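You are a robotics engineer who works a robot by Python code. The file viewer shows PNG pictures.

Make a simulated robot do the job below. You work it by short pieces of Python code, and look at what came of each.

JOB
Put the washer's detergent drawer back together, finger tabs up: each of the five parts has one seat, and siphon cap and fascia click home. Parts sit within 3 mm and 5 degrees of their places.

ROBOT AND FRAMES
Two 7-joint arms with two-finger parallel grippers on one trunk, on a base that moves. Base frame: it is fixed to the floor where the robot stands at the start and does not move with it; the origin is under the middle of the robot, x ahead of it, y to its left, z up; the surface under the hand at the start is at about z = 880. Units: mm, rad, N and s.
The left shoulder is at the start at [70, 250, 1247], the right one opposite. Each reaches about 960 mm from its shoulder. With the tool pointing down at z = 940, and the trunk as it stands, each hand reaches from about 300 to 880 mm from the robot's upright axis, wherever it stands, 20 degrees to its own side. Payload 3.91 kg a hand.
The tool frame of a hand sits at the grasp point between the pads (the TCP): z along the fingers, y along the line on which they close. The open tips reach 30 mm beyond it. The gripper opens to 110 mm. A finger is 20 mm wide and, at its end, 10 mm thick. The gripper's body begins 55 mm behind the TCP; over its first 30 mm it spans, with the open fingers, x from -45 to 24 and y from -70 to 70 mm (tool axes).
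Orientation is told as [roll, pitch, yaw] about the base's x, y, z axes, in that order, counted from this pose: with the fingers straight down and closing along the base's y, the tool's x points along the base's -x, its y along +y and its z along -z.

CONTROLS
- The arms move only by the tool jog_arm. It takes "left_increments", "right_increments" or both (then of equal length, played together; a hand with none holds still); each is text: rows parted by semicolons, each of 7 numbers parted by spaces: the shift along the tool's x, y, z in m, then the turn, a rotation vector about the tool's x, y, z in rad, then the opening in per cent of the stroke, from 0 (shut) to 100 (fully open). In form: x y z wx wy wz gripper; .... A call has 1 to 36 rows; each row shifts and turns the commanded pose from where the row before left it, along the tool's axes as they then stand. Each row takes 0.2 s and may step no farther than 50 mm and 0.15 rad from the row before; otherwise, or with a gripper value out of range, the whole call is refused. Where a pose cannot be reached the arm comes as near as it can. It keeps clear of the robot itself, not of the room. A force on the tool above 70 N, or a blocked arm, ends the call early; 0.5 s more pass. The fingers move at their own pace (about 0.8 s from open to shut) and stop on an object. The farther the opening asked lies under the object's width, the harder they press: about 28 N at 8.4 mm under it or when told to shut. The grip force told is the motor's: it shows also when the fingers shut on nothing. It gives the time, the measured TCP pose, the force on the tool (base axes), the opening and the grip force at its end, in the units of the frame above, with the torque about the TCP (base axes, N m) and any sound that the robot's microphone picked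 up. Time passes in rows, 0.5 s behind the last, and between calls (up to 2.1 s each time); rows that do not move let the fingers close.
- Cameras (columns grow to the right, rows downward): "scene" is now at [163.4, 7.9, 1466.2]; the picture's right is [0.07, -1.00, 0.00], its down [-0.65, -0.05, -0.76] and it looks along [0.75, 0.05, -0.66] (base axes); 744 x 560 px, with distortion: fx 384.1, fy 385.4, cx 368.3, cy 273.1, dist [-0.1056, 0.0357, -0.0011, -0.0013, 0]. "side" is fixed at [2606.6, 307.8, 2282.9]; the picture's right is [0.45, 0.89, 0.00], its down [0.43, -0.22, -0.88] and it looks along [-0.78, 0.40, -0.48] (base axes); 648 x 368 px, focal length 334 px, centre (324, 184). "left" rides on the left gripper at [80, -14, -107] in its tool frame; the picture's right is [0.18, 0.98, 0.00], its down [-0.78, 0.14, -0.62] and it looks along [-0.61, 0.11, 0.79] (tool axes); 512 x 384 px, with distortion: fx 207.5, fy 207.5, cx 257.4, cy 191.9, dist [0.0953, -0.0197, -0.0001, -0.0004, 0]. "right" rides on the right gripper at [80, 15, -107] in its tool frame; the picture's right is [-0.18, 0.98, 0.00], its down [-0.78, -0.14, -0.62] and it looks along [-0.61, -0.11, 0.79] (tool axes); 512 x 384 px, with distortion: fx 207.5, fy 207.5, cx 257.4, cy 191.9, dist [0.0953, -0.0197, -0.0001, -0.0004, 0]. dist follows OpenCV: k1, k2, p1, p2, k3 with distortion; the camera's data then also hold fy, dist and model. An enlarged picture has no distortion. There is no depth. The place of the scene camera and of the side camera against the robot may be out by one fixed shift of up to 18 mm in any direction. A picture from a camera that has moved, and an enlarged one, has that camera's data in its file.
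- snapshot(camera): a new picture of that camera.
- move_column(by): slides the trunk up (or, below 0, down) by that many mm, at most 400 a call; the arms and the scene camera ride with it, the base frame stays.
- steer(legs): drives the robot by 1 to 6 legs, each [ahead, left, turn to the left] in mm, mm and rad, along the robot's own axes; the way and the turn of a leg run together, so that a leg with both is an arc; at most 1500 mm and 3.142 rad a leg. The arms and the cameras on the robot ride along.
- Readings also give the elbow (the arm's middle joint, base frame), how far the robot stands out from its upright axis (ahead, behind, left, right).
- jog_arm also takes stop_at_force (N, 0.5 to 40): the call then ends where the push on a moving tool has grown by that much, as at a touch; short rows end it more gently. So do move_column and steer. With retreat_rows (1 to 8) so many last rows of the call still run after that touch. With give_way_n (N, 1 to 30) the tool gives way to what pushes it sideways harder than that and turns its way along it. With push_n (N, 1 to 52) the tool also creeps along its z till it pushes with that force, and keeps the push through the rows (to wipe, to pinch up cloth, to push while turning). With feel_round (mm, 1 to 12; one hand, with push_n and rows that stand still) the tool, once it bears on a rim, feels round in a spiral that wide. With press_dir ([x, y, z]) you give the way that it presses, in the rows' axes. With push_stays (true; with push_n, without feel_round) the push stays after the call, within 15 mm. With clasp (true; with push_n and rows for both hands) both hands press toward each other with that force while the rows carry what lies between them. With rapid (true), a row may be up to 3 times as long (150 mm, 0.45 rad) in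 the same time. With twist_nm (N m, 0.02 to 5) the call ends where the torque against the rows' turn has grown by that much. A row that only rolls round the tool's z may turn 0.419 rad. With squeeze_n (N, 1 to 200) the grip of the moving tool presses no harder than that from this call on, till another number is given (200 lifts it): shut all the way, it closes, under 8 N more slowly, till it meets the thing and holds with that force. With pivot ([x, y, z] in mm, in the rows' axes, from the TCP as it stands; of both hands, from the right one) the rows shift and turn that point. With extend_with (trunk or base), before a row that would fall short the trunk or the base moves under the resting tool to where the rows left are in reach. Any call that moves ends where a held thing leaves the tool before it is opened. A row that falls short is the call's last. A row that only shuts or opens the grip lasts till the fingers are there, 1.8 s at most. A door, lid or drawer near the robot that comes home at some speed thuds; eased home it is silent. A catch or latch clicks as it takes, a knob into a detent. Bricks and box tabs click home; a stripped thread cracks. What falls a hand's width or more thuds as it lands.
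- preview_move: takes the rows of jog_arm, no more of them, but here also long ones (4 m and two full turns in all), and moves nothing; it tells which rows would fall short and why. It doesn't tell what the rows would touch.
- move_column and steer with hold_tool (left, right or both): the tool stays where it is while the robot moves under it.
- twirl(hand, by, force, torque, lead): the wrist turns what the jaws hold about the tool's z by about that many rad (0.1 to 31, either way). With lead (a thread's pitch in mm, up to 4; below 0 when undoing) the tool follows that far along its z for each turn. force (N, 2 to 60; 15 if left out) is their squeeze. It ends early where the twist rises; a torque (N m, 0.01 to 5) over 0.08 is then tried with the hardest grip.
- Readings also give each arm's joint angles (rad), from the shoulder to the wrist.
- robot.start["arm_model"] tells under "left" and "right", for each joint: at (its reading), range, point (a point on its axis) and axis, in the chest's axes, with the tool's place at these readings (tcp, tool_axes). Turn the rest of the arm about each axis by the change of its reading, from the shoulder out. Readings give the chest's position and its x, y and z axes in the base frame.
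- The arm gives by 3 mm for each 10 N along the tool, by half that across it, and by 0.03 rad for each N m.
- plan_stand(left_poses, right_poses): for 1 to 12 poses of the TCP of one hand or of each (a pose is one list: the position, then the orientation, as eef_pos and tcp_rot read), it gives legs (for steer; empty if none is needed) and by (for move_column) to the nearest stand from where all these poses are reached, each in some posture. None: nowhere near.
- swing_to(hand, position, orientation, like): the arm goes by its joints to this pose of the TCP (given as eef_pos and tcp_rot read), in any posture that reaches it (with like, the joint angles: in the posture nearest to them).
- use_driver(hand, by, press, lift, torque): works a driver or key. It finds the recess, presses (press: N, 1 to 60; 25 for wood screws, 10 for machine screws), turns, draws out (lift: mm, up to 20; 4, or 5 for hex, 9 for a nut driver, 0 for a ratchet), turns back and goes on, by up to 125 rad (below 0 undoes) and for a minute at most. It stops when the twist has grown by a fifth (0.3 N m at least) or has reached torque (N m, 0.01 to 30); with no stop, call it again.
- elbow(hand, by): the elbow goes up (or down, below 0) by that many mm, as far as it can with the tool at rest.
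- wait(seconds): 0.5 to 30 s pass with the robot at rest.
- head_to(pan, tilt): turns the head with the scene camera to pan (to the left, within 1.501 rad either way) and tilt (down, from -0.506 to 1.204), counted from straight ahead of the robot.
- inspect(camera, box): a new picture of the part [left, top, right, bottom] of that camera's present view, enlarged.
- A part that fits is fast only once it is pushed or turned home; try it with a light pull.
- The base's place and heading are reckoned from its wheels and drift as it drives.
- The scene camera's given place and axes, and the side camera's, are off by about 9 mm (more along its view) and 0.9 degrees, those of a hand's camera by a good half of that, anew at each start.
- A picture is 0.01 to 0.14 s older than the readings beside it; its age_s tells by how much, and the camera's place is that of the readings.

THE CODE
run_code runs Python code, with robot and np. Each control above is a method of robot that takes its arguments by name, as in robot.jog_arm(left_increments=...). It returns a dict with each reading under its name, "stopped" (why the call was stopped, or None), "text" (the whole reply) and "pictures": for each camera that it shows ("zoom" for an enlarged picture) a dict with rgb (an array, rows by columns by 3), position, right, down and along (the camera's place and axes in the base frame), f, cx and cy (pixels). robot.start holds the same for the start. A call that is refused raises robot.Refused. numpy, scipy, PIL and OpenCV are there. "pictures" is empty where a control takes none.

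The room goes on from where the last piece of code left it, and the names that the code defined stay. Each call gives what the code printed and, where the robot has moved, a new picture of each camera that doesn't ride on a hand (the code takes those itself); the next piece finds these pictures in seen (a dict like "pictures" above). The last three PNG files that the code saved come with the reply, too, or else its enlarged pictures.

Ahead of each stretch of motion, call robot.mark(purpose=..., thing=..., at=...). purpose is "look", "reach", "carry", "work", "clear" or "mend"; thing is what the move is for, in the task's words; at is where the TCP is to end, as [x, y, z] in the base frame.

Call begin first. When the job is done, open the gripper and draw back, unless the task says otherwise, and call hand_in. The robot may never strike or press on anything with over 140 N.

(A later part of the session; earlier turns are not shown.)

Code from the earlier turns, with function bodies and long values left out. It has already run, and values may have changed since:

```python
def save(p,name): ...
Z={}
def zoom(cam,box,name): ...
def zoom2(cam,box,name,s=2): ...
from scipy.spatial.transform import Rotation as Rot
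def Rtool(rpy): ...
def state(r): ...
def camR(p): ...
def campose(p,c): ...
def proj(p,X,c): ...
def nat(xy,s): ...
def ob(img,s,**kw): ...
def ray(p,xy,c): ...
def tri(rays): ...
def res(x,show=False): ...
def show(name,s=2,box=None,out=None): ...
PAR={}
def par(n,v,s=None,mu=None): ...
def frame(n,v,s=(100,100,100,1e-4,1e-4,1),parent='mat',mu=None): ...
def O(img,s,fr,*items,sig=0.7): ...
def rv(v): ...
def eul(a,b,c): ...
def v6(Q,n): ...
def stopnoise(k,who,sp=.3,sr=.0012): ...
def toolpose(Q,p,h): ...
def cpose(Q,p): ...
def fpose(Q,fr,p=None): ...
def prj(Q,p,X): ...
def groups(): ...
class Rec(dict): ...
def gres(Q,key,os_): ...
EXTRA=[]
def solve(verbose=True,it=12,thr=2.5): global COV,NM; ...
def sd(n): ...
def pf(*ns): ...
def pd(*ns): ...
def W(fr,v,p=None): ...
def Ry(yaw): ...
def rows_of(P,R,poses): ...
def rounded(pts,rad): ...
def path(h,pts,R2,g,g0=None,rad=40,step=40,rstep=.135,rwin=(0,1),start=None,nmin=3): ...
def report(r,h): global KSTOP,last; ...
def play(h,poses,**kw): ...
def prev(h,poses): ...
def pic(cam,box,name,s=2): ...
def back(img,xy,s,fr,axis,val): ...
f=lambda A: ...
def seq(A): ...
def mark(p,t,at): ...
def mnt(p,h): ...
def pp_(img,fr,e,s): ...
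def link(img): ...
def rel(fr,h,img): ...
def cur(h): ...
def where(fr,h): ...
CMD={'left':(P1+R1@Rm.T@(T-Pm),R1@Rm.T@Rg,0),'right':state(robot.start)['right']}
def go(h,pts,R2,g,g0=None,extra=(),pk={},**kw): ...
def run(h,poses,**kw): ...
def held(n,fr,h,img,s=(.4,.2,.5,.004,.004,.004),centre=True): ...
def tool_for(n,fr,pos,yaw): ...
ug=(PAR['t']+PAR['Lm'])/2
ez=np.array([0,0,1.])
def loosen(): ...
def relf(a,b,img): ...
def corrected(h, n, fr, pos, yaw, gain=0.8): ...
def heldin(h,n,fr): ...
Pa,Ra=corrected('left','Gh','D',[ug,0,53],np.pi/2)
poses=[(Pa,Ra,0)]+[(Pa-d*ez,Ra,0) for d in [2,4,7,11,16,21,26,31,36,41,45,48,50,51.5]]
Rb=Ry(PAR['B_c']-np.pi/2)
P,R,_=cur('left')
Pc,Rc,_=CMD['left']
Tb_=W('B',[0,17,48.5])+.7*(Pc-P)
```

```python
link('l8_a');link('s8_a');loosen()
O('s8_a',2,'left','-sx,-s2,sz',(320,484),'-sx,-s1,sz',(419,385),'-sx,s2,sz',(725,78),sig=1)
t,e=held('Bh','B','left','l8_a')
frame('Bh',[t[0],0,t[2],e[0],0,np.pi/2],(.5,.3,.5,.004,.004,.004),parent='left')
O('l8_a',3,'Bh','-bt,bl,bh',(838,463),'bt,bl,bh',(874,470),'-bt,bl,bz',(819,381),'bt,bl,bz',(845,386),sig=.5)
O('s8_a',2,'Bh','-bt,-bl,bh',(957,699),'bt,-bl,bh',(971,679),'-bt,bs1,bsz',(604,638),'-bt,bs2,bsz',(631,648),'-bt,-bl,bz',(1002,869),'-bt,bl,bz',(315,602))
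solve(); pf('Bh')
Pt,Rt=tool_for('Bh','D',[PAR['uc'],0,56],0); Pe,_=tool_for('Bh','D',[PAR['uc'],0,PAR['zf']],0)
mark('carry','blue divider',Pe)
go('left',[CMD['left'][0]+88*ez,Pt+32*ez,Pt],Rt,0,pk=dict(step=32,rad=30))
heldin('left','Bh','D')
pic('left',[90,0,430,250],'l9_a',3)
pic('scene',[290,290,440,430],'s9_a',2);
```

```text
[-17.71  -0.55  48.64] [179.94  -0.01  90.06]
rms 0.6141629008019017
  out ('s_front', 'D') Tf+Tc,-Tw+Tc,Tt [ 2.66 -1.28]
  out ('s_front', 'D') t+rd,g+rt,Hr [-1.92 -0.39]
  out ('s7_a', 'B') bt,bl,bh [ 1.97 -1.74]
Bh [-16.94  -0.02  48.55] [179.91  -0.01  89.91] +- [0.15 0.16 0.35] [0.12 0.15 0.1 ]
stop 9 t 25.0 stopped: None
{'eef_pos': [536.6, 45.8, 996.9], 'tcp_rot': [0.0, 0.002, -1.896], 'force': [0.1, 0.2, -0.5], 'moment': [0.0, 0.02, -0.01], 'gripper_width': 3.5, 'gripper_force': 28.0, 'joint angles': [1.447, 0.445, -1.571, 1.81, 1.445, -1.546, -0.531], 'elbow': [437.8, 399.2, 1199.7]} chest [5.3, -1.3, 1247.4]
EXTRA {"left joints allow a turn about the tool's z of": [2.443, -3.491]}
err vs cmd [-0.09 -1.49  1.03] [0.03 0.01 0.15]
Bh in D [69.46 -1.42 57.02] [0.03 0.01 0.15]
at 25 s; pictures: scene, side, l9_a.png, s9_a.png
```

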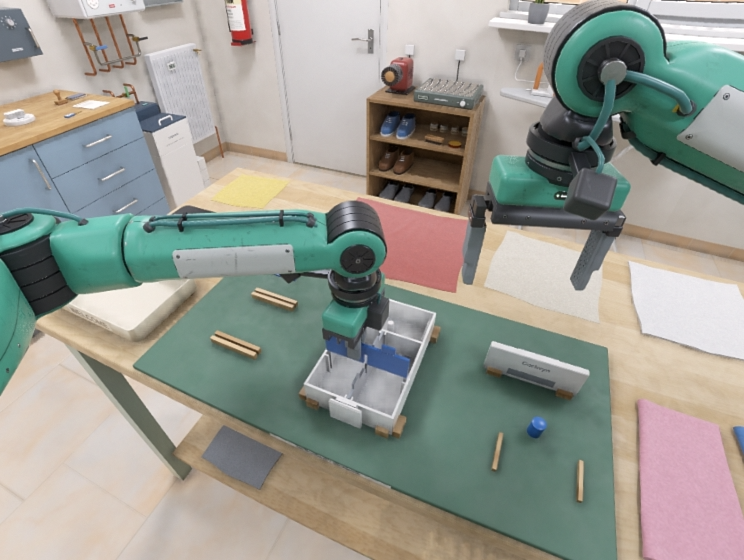

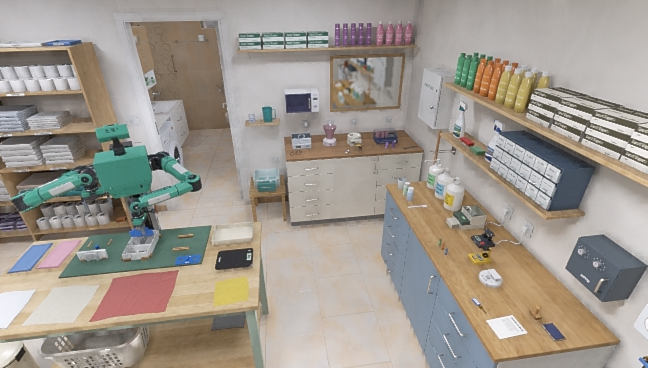

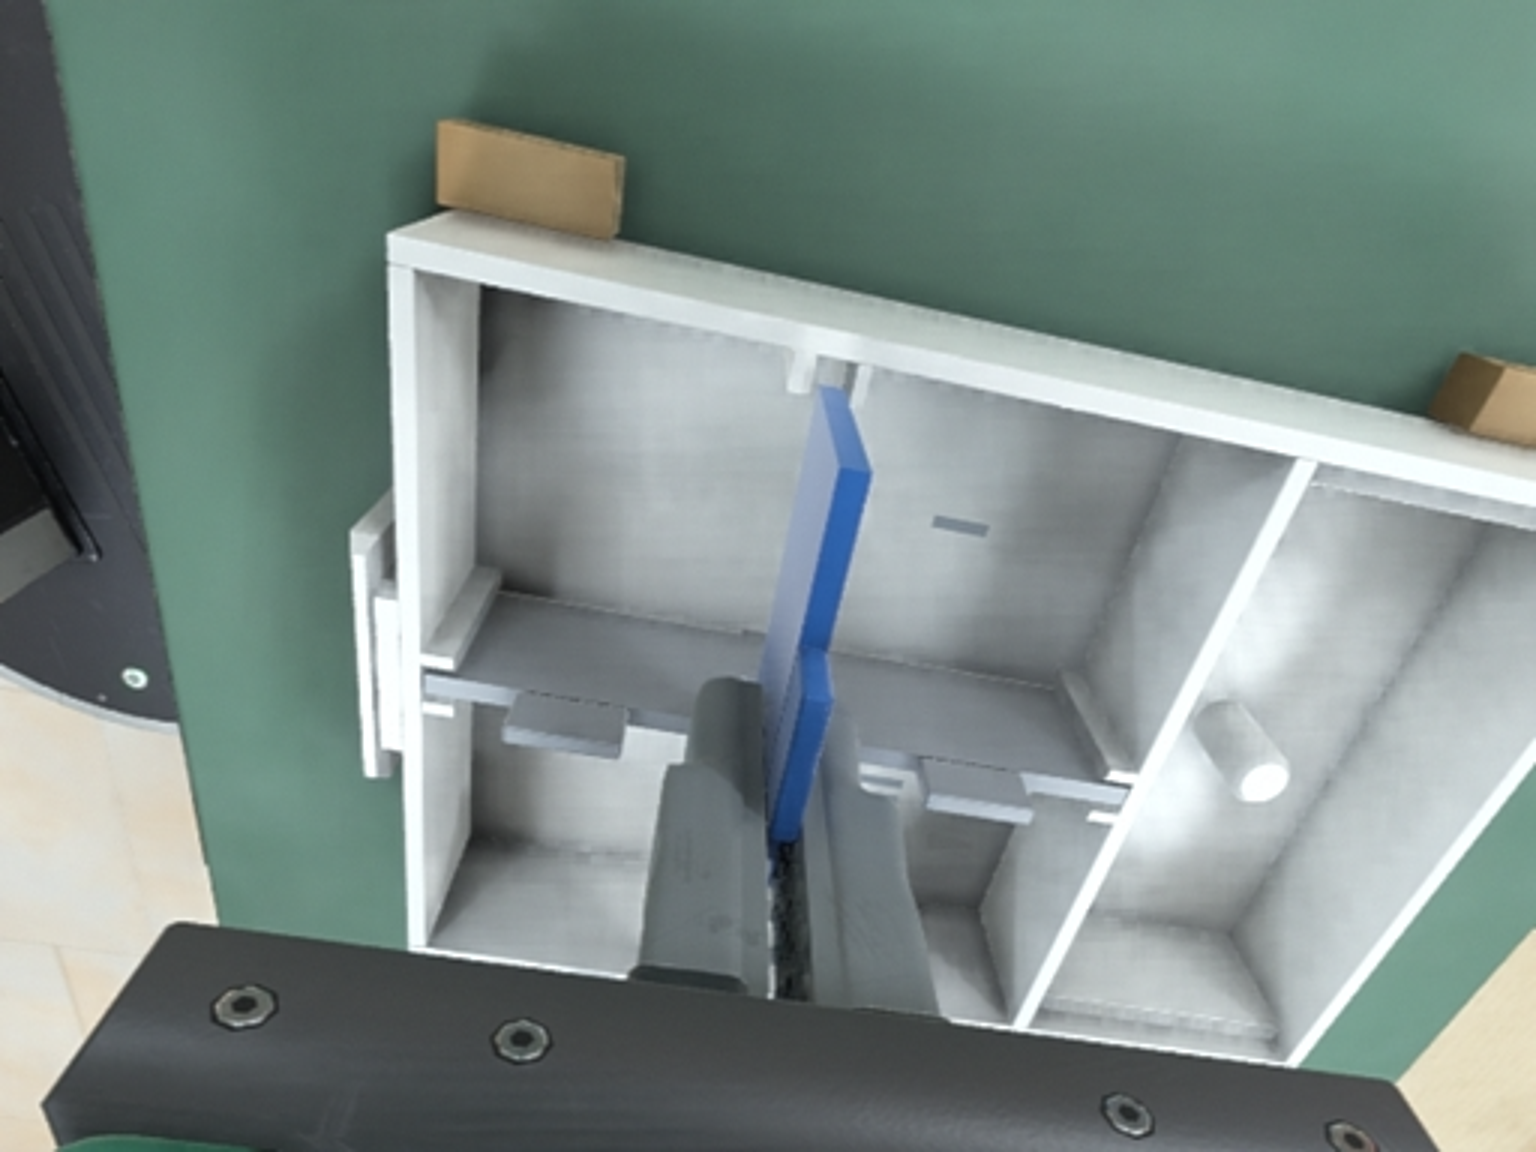

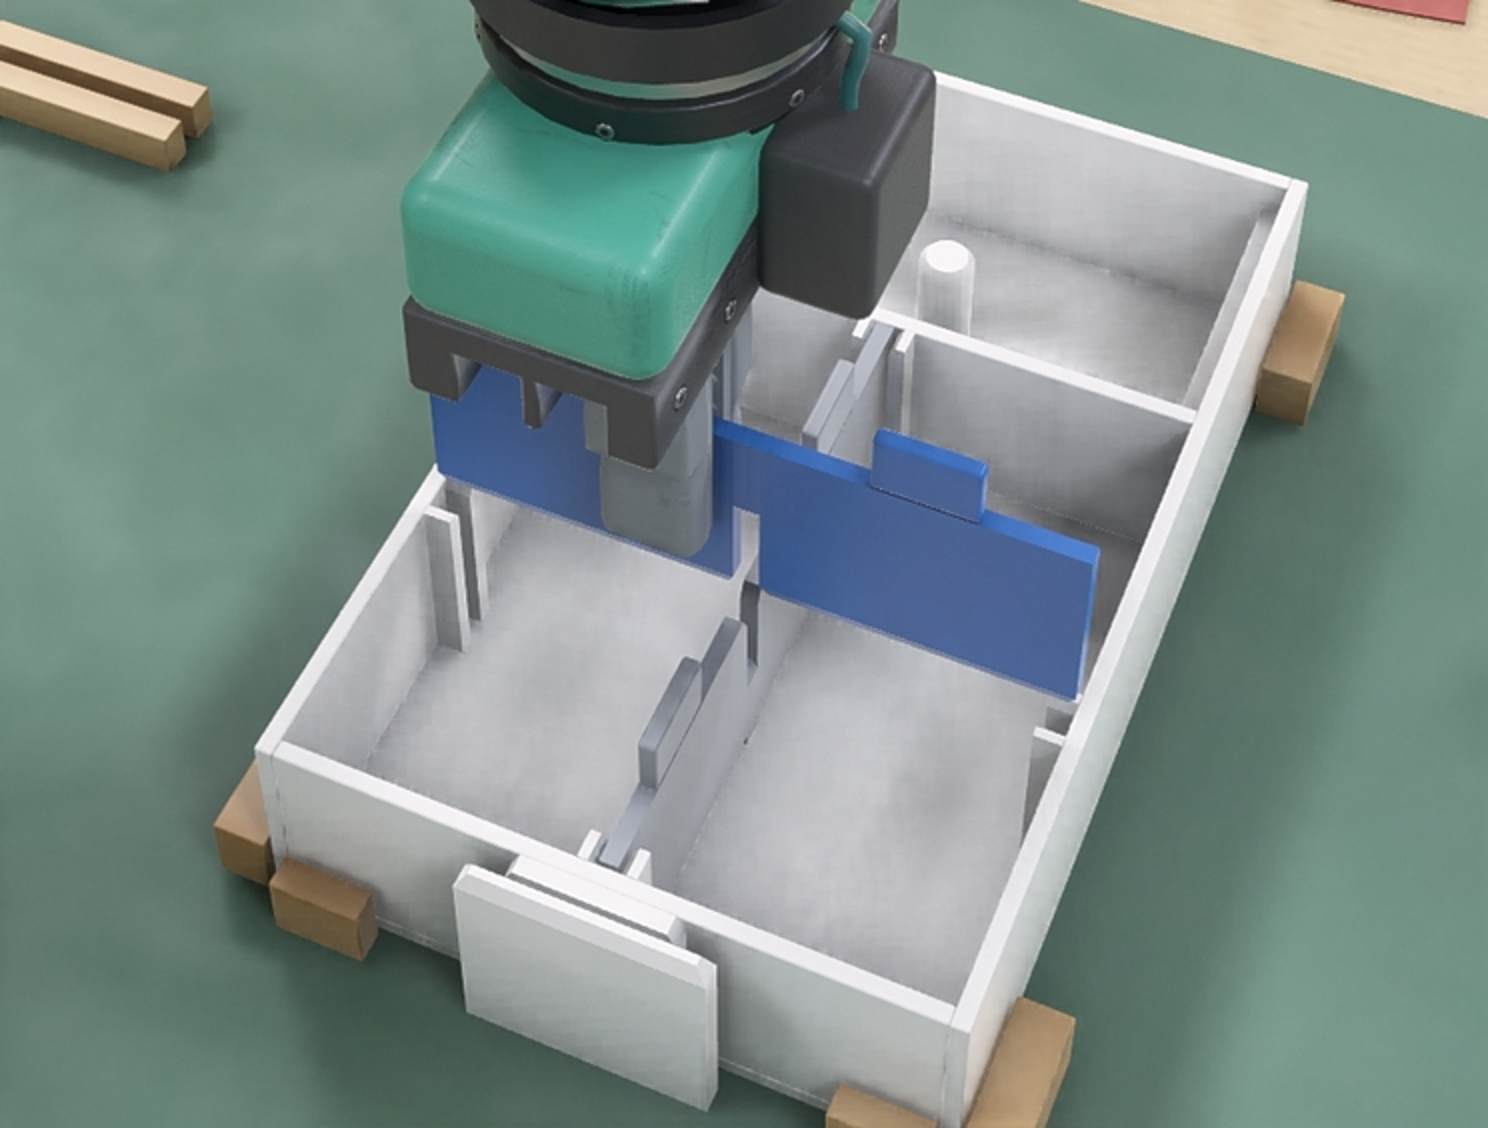

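```python
link('l9_a');link('s9_a');loosen()
O('l9_a',3,'D','0,W,H',(388,234),'t,W-t,H',(413,269),'Lm,W-t,H',(1298,458),'Lm+t,W-t,H',(1318,463),'Iu,Iv,zf',(961,526),'tu,tv,tz',(1264,782),'t,-W+t,H',(426,947),sig=.5)
O('l9_a',3,'Bh','-bt,bl,bh',(838,466),'bt,bl,bh',(872,473),'-bt,bl,bz',(819,386),'bt,bl,bz',(844,390),sig=.5)
O('s9_a',2,'D','0,W,H',(255,750),'t,W-t,H',(280,741),'0,-W,H',(970,1033),'t,-W+t,H',(955,1008),'L,-W,H',(1307,184),'Lm,-W+t,H',(1191,424),'tu,tv,tz',(946,256))
O('s9_a',2,'Bh','bt,-bl,bh',(1100,548),'-bt,-bl,bh',(1092,565),'-bt,bs1,bsz',(734,506),'-bt,bs2,bsz',(759,515),'-bt,-bl,bz',(1076,698),'-bt,bl,bz',(437,469))
O('s9_a',2,'left','-sx,-s2,sz',(681,398),'-sx,-s1,sz',(730,309),'-sx,s2,sz',(883,41),sig=1)
solve(); pf('Bh','D','ntleft9'); pd('z0','t','W','bl','bs1','bs2','uc','tu','tv','tz')
relf('Bh','D','l9_a');
```

```text
rms 0.609151511148227
  out ('s_front', 'D') Tf+Tc,-Tw+Tc,Tt [ 2.68 -1.28]
  out ('s_front', 'D') t+rd,g+rt,Hr [-1.9  -0.37]
  out ('s7_a', 'B') bt,bl,bh [ 1.94 -1.73]
Bh [-17.01  -0.02  48.48] [179.88   0.04  89.93] +- [0.13 0.14 0.33] [0.1  0.13 0.09]
D [466.12  53.42   0.  ] [  0.    -0.   -18.69] +- [0.2  0.2  0.01] [0.01 0.01 0.05]
ntleft9 [-0.44  0.37  0.58] [0.03 0.04 0.  ] +- [0.2  0.19 0.24] [0.06 0.05 0.05]
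{'z0': np.float64(891.2), 't': np.float64(3.9), 'W': np.float64(73.9), 'bl': np.float64(69.5), 'bs1': np.float64(2.7), 'bs2': np.float64(-2.6), 'uc': np.float64(69.0), 'tu': np.float64(188.7), 'tv': np.float64(-0.0), 'tz': np.float64(31.8)}
Bh in D [68.62 -1.33 57.77] [0.01 0.02 0.13]
at 25 s; pictures: none, as the robot has not moved
```

```python
Pa,Ra=corrected('left','Bh','D',[PAR['uc'],0,53.5],0,gain=1.0)
print(Pa-CMD['left'][0])
poses=[(Pa,Ra,0)]+[(Pa-d*ez,Ra,0) for d in [2,4,7,11,16,21,26,31,36,41,45,48,50,51.5]]
r=run('left',poses,stop_at_force=6); heldin('left','Bh','D')
pic('left',[90,0,430,250],'l10_a',2)
pic('scene',[290,290,440,430],'s10_a',2);
```

```text
[ 0.85  1.13 -4.27]
stop 10 t 28.8 stopped: stopped in row 15 (left hand): the force on the tool changed by as much as was asked; the commanded pose now lies on the row's line, as far along as the tool got
{'eef_pos': [537.7, 47.2, 943.9], 'tcp_rot': [0.0, 0.001, -1.896], 'force': [-0.6, 0.0, -0.9], 'moment': [0.01, 0.01, -0.02], 'gripper_width': 3.5, 'gripper_force': 28.4, 'joint angles': [1.37, 0.44, -1.613, 1.777, 1.363, -1.485, -0.546], 'elbow': [434.2, 400.5, 1173.8]} chest [5.4, -1.2, 1247.3]
EXTRA {"left joints allow a turn about the tool's z of": [2.443, -3.84], 'stopped in row 15 (left hand)': "the force on the tool changed by as much as was asked; the commanded pose now lies on the row's line, as far along as the tool got"}
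err vs cmd [ 0.16 -1.21  3.8 ] [-0.01  0.03  0.28]
Bh in D [69.79  0.08  4.21] [-0.06 -0.04  0.12]
at 29 s; pictures: scene, side, l10_a.png, s10_a.png
```

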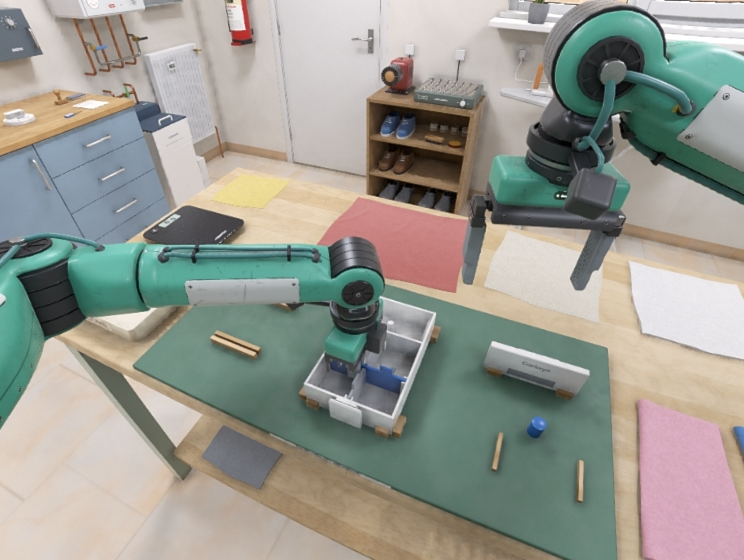

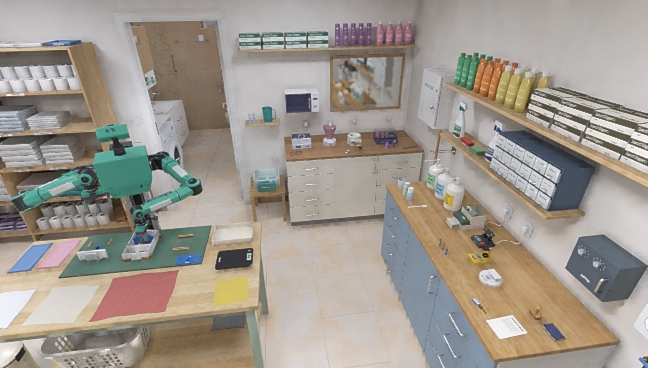

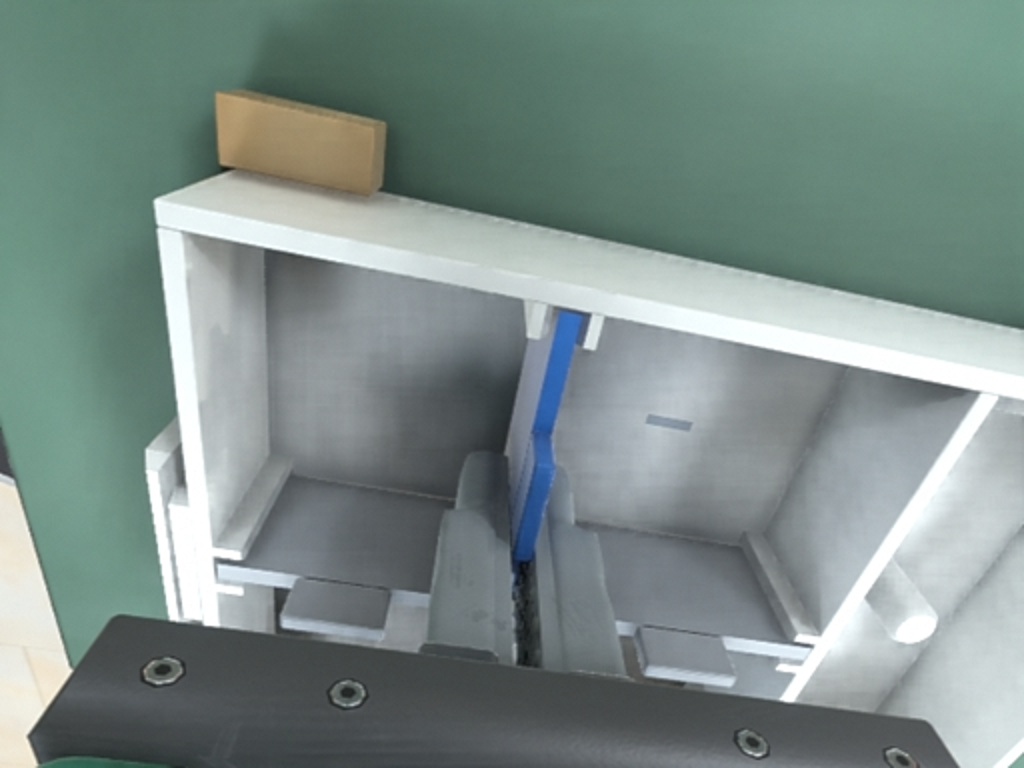

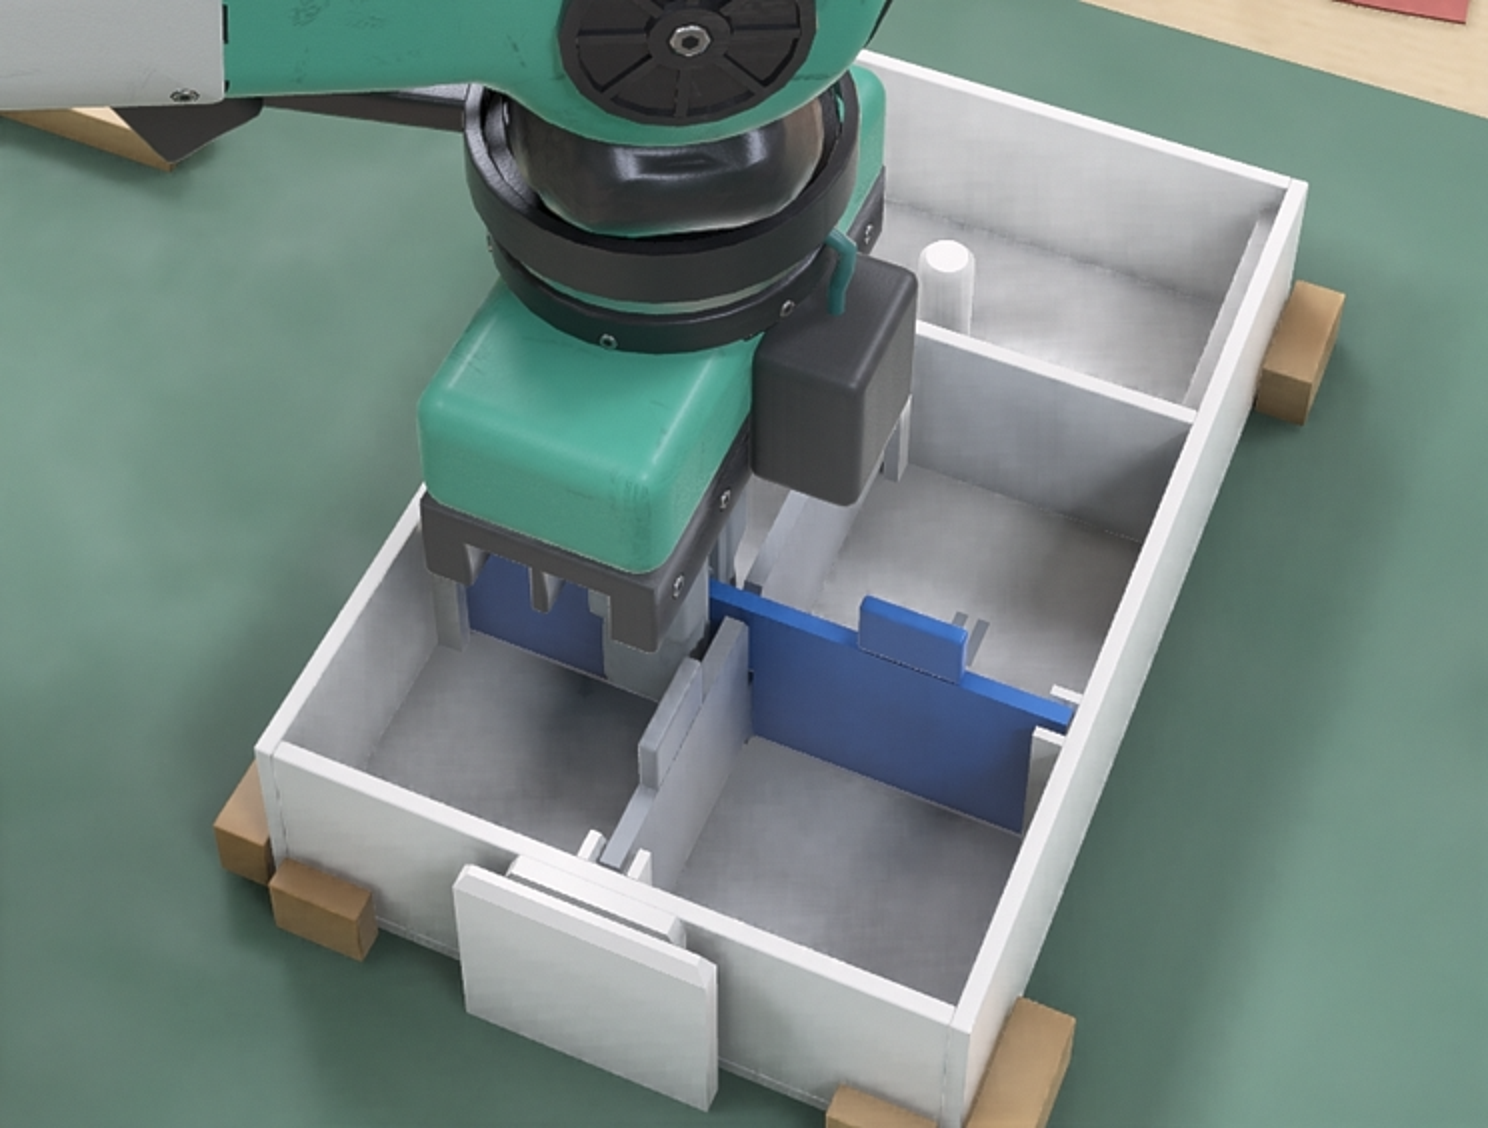

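```python
def run(h,poses,**kw):
    P,R,w=CMD[h]; r=robot.jog_arm(**{h+'_increments':rows_of(P,R,poses)},**kw); report(r,h)
    CMD[h]=poses[-1]
    if r['stopped'] or 'push_n' in kw: CMD[h]=(np.r_[poses[-1][0][:2],cur(h)[0][2]],poses[-1][1],poses[-1][2])
    print('err vs cmd',cur(h)[0]-poses[-1][0],np.degrees(Rot.from_matrix(cur(h)[1]@poses[-1][1].T).as_rotvec()))
    return r
CMD['left']=(np.r_[Pa[:2],cur('left')[0][2]],Ra,0)
P,R,_=CMD['left']
mark('clear','blue divider',P+70*ez)
run('left',[(P,R,24)])
Tm=W('M',[0,0,36.5]); Rm=Ry(PAR['M_c'])
mark('reach','MAX plate',Tm)
go('left',[P+85*ez,Tm+85*ez,Tm+35*ez],Rm,32,g0=24,pk=dict(rwin=(.16,.92),step=36,rad=30))
where('M','left')
pic('left',[90,0,430,250],'l12_a',3)
Tk=W('K',[0,0,40]); Rk=Ry(PAR['D_c'])
mark('reach','siphon cap',Tk)
go('right',[Tk+100*ez,Tk+40*ez],Rk,50,g0=110,pk=dict(rwin=(0,.9),step=36))
where('K','right')
pic('right',[130,60,390,250],'r13_a',3)
pic('scene',[480,350,620,470],'s13_a',2);
```

```text
stop 11 t 29.3 stopped: None
{'eef_pos': [537.7, 46.8, 944.0], 'tcp_rot': [-0.003, 0.001, -1.897], 'force': [1.6, -0.3, 0.2], 'mean force': [0.17, 0.45, -0.21], 'moment': [-0.01, 0.02, -0.02], 'gripper_width': 24.3, 'gripper_force': 0.1, 'joint angles': [1.37, 0.438, -1.613, 1.777, 1.363, -1.487, -0.546], 'elbow': [434.2, 400.5, 1173.8]} chest [5.4, -1.2, 1247.4]
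EXTRA {'left_mean force': [0.17, 0.45, -0.21], 'right_mean force': [-0.38, 0.2, -0.09], "left joints allow a turn about the tool's z of": [2.443, -3.84]}
err vs cmd [ 0.16 -1.61  0.1 ] [0.05 0.2  0.22]
stop 12 t 34.5 stopped: None
{'eef_pos': [831.5, 259.9, 963.0], 'tcp_rot': [0.0, -0.001, -0.331], 'force': [0.2, 0.9, 0.3], 'moment': [-0.01, 0.04, -0.02], 'gripper_width': 30.2, 'gripper_force': 0.0, 'joint angles': [1.431, 0.223, -1.464, 0.436, 1.443, -1.473, -0.119], 'elbow': [460.7, 320.5, 1194.1]} chest [5.6, 0.8, 1245.7]
EXTRA {"left joints allow a turn about the tool's z of": [2.793, -3.142]}
err vs cmd [ 0.42 -1.33  0.3 ] [-0.02 -0.05 -0.3 ]
tool in M [ 0.82 -1.12 71.8 ] [-0.   -0.06 -0.3 ]
stop 13 t 37.6 stopped: None
{'eef_pos': [462.0, -239.4, 972.6], 'tcp_rot': [0.005, -0.002, -0.321], 'force': [-0.2, 0.2, 0.1], 'moment': [0.0, 0.0, 0.0], 'gripper_width': 50.0, 'gripper_force': 0.0, 'joint angles': [1.372, 0.991, -1.581, 2.175, -1.768, 1.482, -1.627], 'elbow': [304.1, -574.7, 1201.0]} chest [6.5, -0.6, 1245.8]
EXTRA {"right joints allow a turn about the tool's z of": [4.712, -1.396]}
err vs cmd [1.61 0.4  1.4 ] [ 0.24 -0.2   0.3 ]
tool in K [ 1.61  0.4  81.4 ] [  0.29  -0.11 -18.39]
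at 38 s; pictures: scene, side, l12_a.png, r13_a.png, s13_a.png
```

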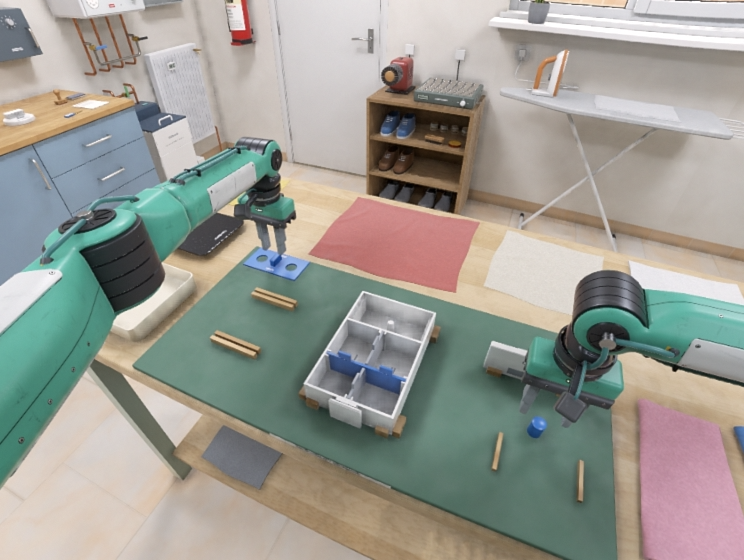

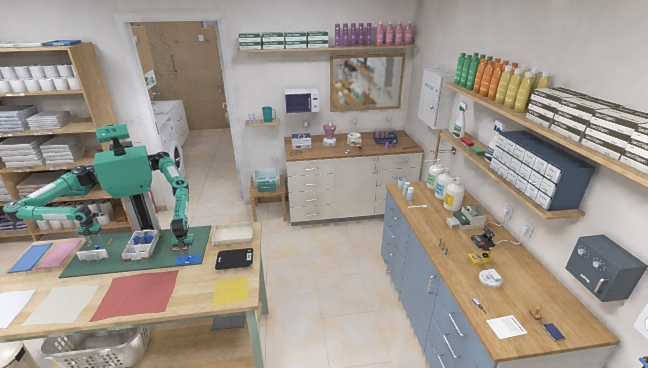

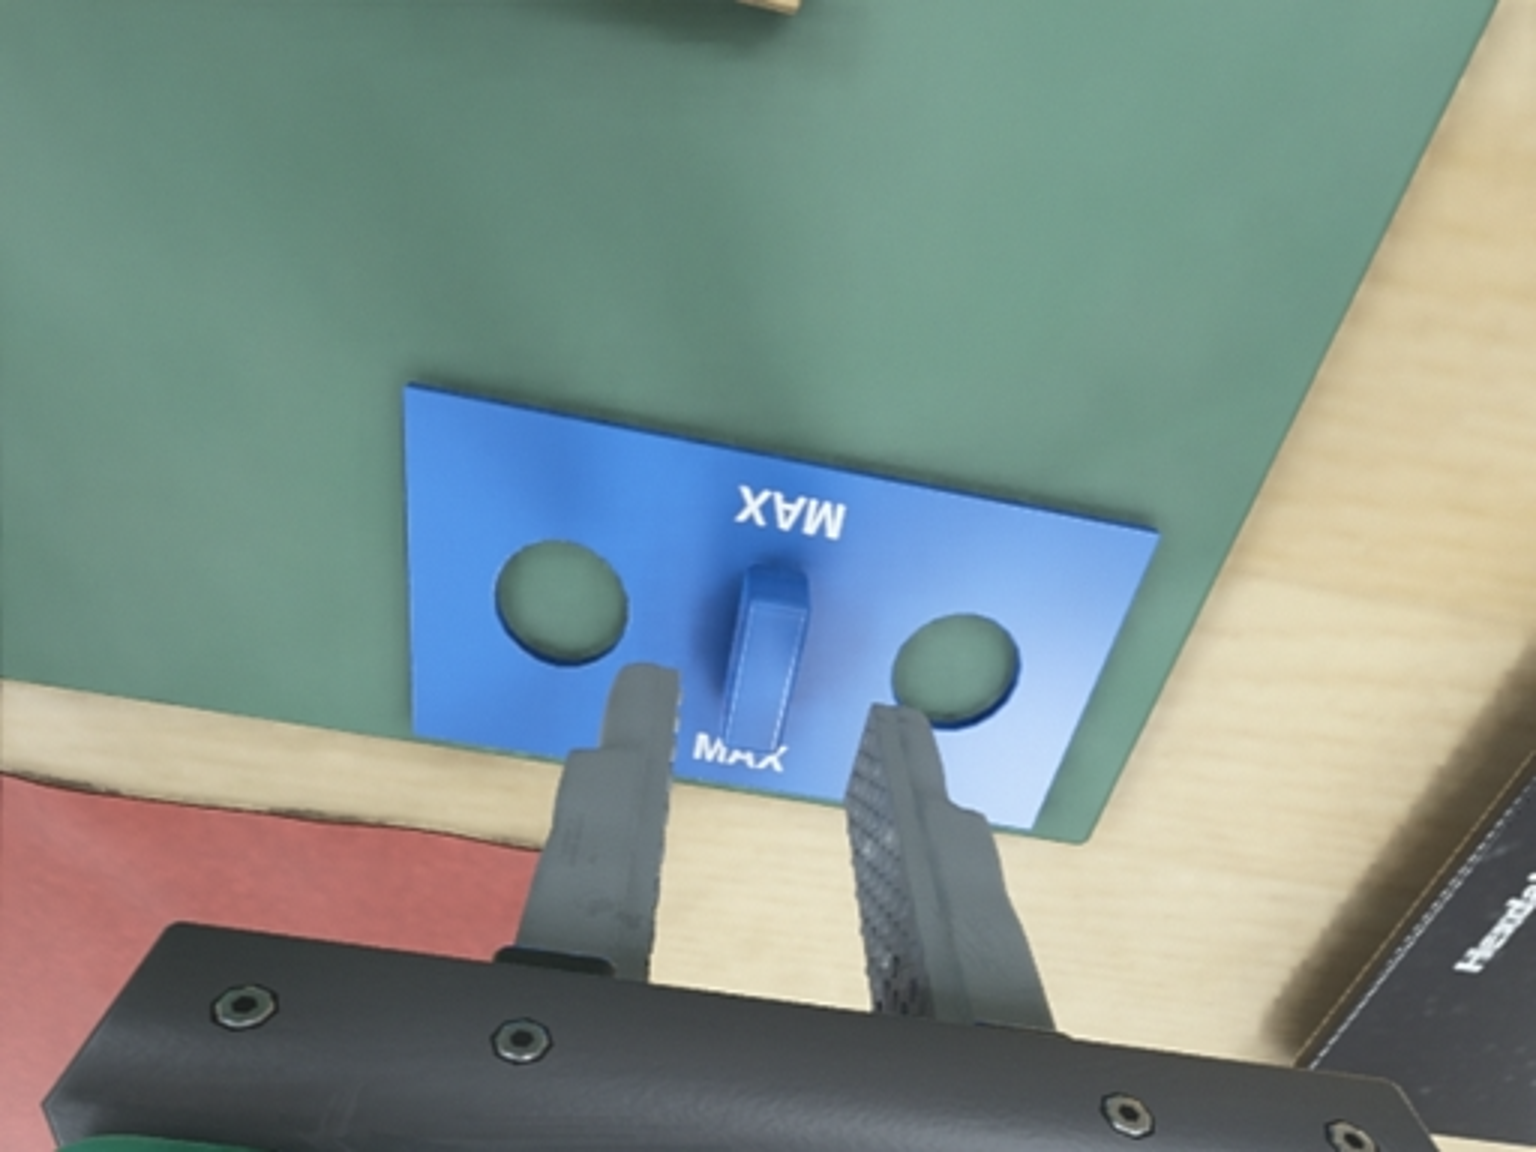

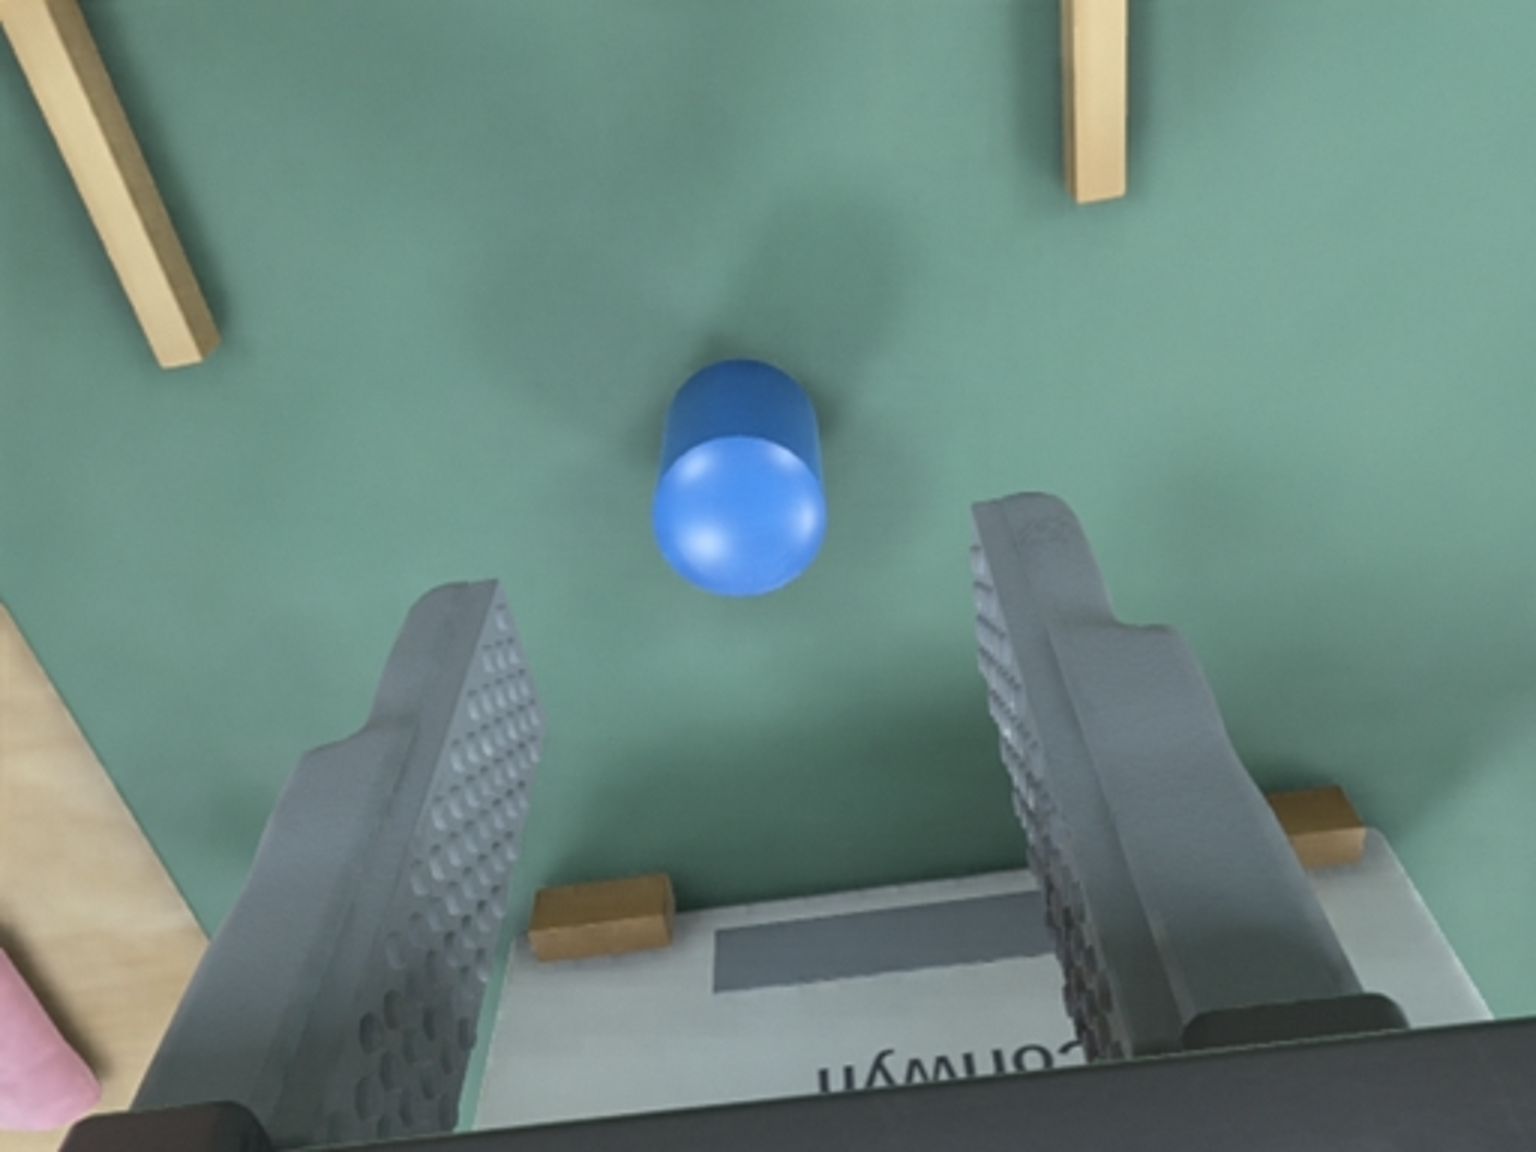

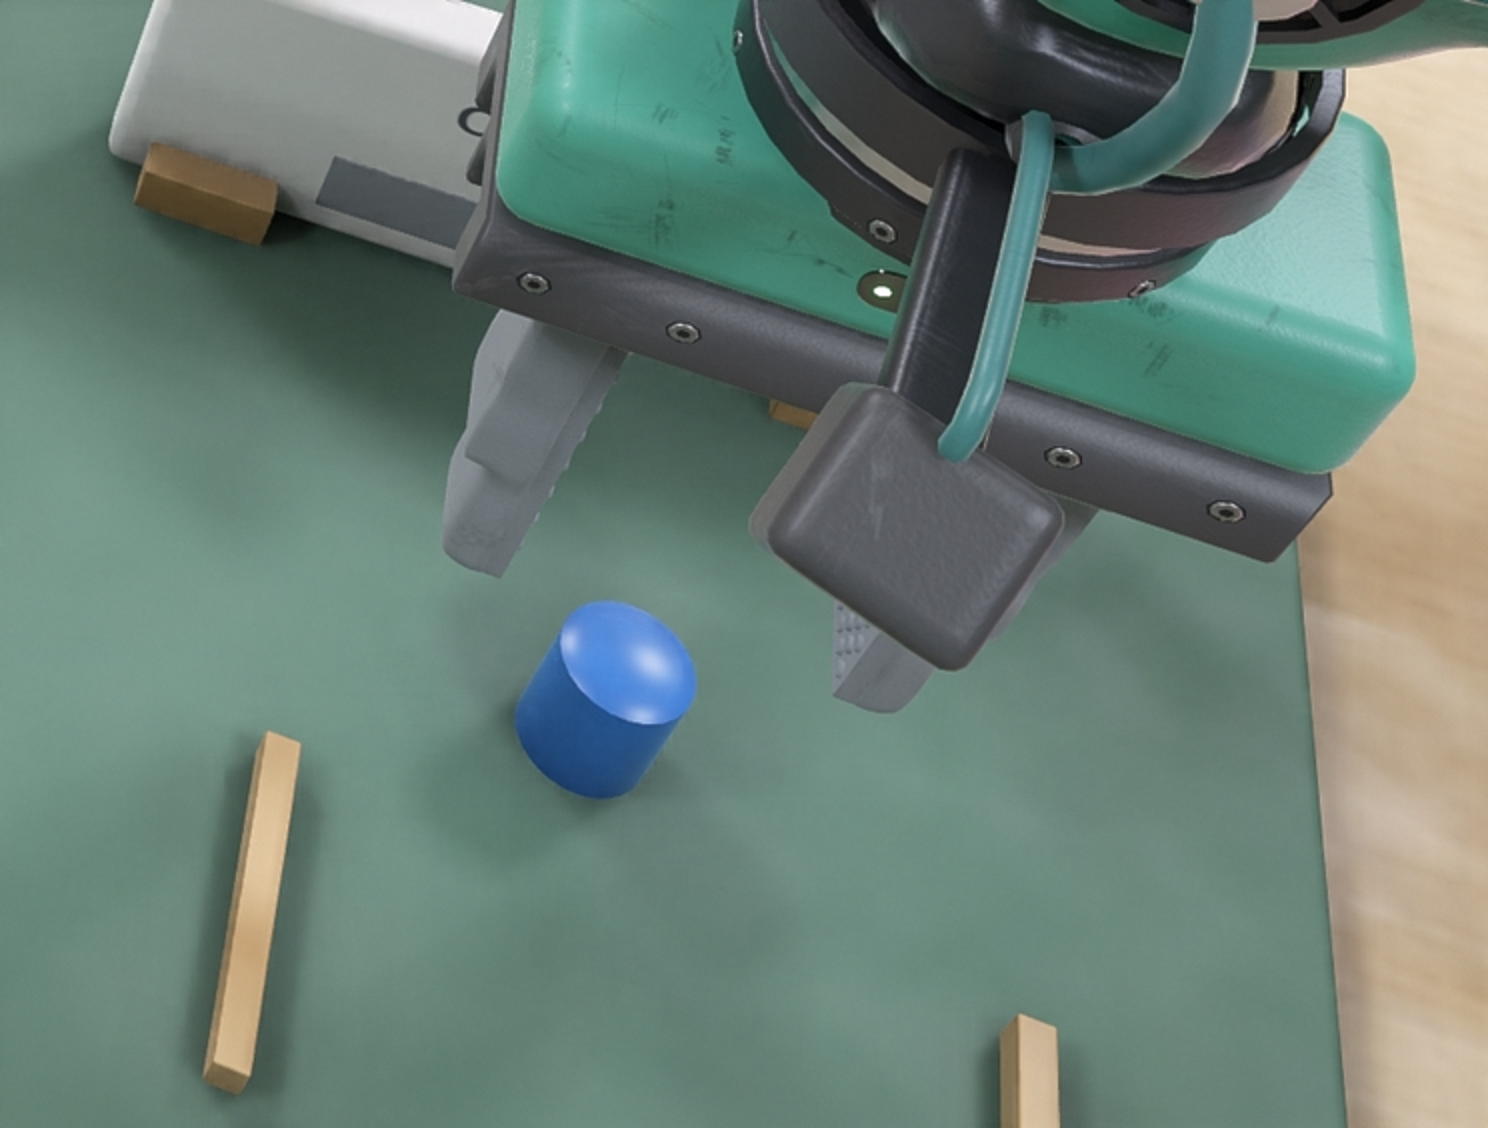

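```python
for i in ['l12_a','r13_a','s13_a']: link(i)
loosen()
def circ(img,s,fr,zexp,rexp,pts,sig=.25):
    xy=np.array([nat(q,s) for q in pts]); p=Z[img]; d0=np.c_[(xy[:,0]-p['cx'])/p['f'],(xy[:,1]-p['cy'])/p['f'],np.ones(len(xy))]
    def f(Q):
        P,R=cpose(Q,p); Pf,Rf=fpose(Q,fr,p); o=Rf.T@(P-Pf); d=d0@R.T@Rf
        X=o+d*((eval(zexp,{},Q)-o[2])/d[:,2])[:,None]
        return (np.hypot(X[:,0],X[:,1])-eval(rexp,{},Q))/sig
    EXTRA.append(f); return f
fs=[circ('r13_a',3,'K','Kh','Kr',[(740,435),(653,517),(826,512),(741,597)]),circ('r13_a',3,'K','0','Kr',[(742,359)]),
circ('s13_a',2,'K','Kh','Kr',[(612,601),(560,640),(697,683),(648,724)]),circ('s13_a',2,'K','0','Kr',[(599,798),(516,720)]),
circ('s_fascia',2,'K','Kh','Kr',[(733,825),(681,868),(826,913),(775,957)]),circ('s_fascia',2,'K','0','Kr',[(724,1036),(633,952)])]
O('r13_a',3,'right','fa,-w/2-fd,fz',(498,579),'fa,w/2+fd,fz',(972,503),'-fa,-w/2-fd,fz',(545,718))
O('r13_a',3,'F','0,-fw,fz2',(715,931),'0,-fw,fz1',(713,993),sig=.5)
O('s13_a',2,'F','0,fw,fz1',(334,157),'0,fw,fz2',(315,204))
O('s13_a',2,'right','sx,s2,sz',(534,283),'sx,s1,sz',(683,333),'sx,-s1,sz',(1063,458),'sx,-s2,sz',(1226,511),'fa,w/2+fd,fz',(500,578),'fa,-w/2-fd,fz',(833,695))
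O('l12_a',3,'M','-md,-mw,mt',(404,388),'-md,mw,mt',(1159,534),'md,mw,mt',(1031,829),'md,-mw,mt',(413,735),sig=.5)
solve(); pf('K','F','M','D','cright','ntright13'); pd('z0','Kh','Kr','mw','md'); print([f_(PAR) for f_ in fs]); where('K','right');
```

```text
rms 0.5937468103103147
  out ('s_front', 'D') Tf+Tc,-Tw+Tc,Tt [ 2.66 -1.28]
  out ('s_front', 'D') t+rd,g+rt,Hr [-1.91 -0.37]
  out ('s7_a', 'B') bt,bl,bh [ 1.97 -1.76]
K [ 461.   -240.03    0.  ] [-0. -0. -0.] +- [0.33 0.31 0.01] [0.01 0.01 0.01]
F [ 551.41 -250.21   -0.  ] [ -0.     0.04 -18.51] +- [0.55 0.4  0.01] [0.01 0.28 0.14]
M [830.83 261.08  -0.  ] [  0.    -0.   -18.65] +- [0.26 0.21 0.01] [0.01 0.01 0.07]
D [466.19  53.39   0.  ] [  0.    -0.   -18.68] +- [0.18 0.17 0.01] [0.01 0.01 0.04]
cright [ 1.39  0.67 16.93] [-0.02  0.01 -0.43] +- [0.42 0.45 0.47] [0.07 0.06 0.07]
ntright13 [-0.26 -0.08 -0.07] [-0.03  0.09 -0.05] +- [0.29 0.27 0.3 ] [0.06 0.07 0.07]
{'z0': np.float64(891.4), 'Kh': np.float64(26.9), 'Kr': np.float64(11.0), 'mw': np.float64(69.1), 'md': np.float64(34.4)}
[array([ 0.71, -0.48,  0.02,  0.29]), array([0.26]), array([-0.09,  0.11,  0.3 , -0.17]), array([-0.26, -0.47]), array([ 0.45, -0.15,  0.01, -0.14]), array([-0.2 , -0.18])]
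tool in K [ 0.75  0.55 81.11] [  0.23  -0.04 -18.44]
at 38 s; pictures: none, as the robot has not moved
```

```python
P,R,_=cur('right'); Pc,Rc,_=CMD['right']
Tk=W('K',[0,0,38])+.7*(Pc-P)
Rk=rv(.6*Rot.from_matrix(Rc@R.T).as_rotvec())@Rc
go('right',[Tk],Rk,40,g0=50,pk=dict(step=20),extra=[(Tk,Rk,40),(Tk,Rk,0)]); where('K','right')
pic('right',[170,100,340,230],'r14_a',3)
pic('scene',[480,370,600,470],'s14_a',2);
```

```text
stop 14 t 39.1 stopped: None
{'eef_pos': [459.3, -239.6, 928.7], 'tcp_rot': [-0.005, -0.002, -0.332], 'force': [-0.3, 0.0, 0.4], 'mean force': [0.15, 0.21, -0.02], 'moment': [0.0, 0.0, -0.04], 'gripper_width': 21.0, 'gripper_force': 28.3, 'joint angles': [1.299, 0.976, -1.62, 2.142, -1.854, 1.429, -1.618], 'elbow': [299.1, -570.3, 1181.4]} chest [6.6, -0.5, 1245.8]
EXTRA {'left_mean force': [0.08, -0.11, 0.13], 'right_mean force': [0.15, 0.21, -0.02], "right joints allow a turn about the tool's z of": [4.712, -1.396]}
err vs cmd [-0.75  0.65  0.21] [-0.19 -0.08 -0.19]
tool in K [-1.7   0.43 37.28] [ -0.29  -0.11 -19.02]
at 39 s; pictures: scene, side, r14_a.png, s14_a.png
```

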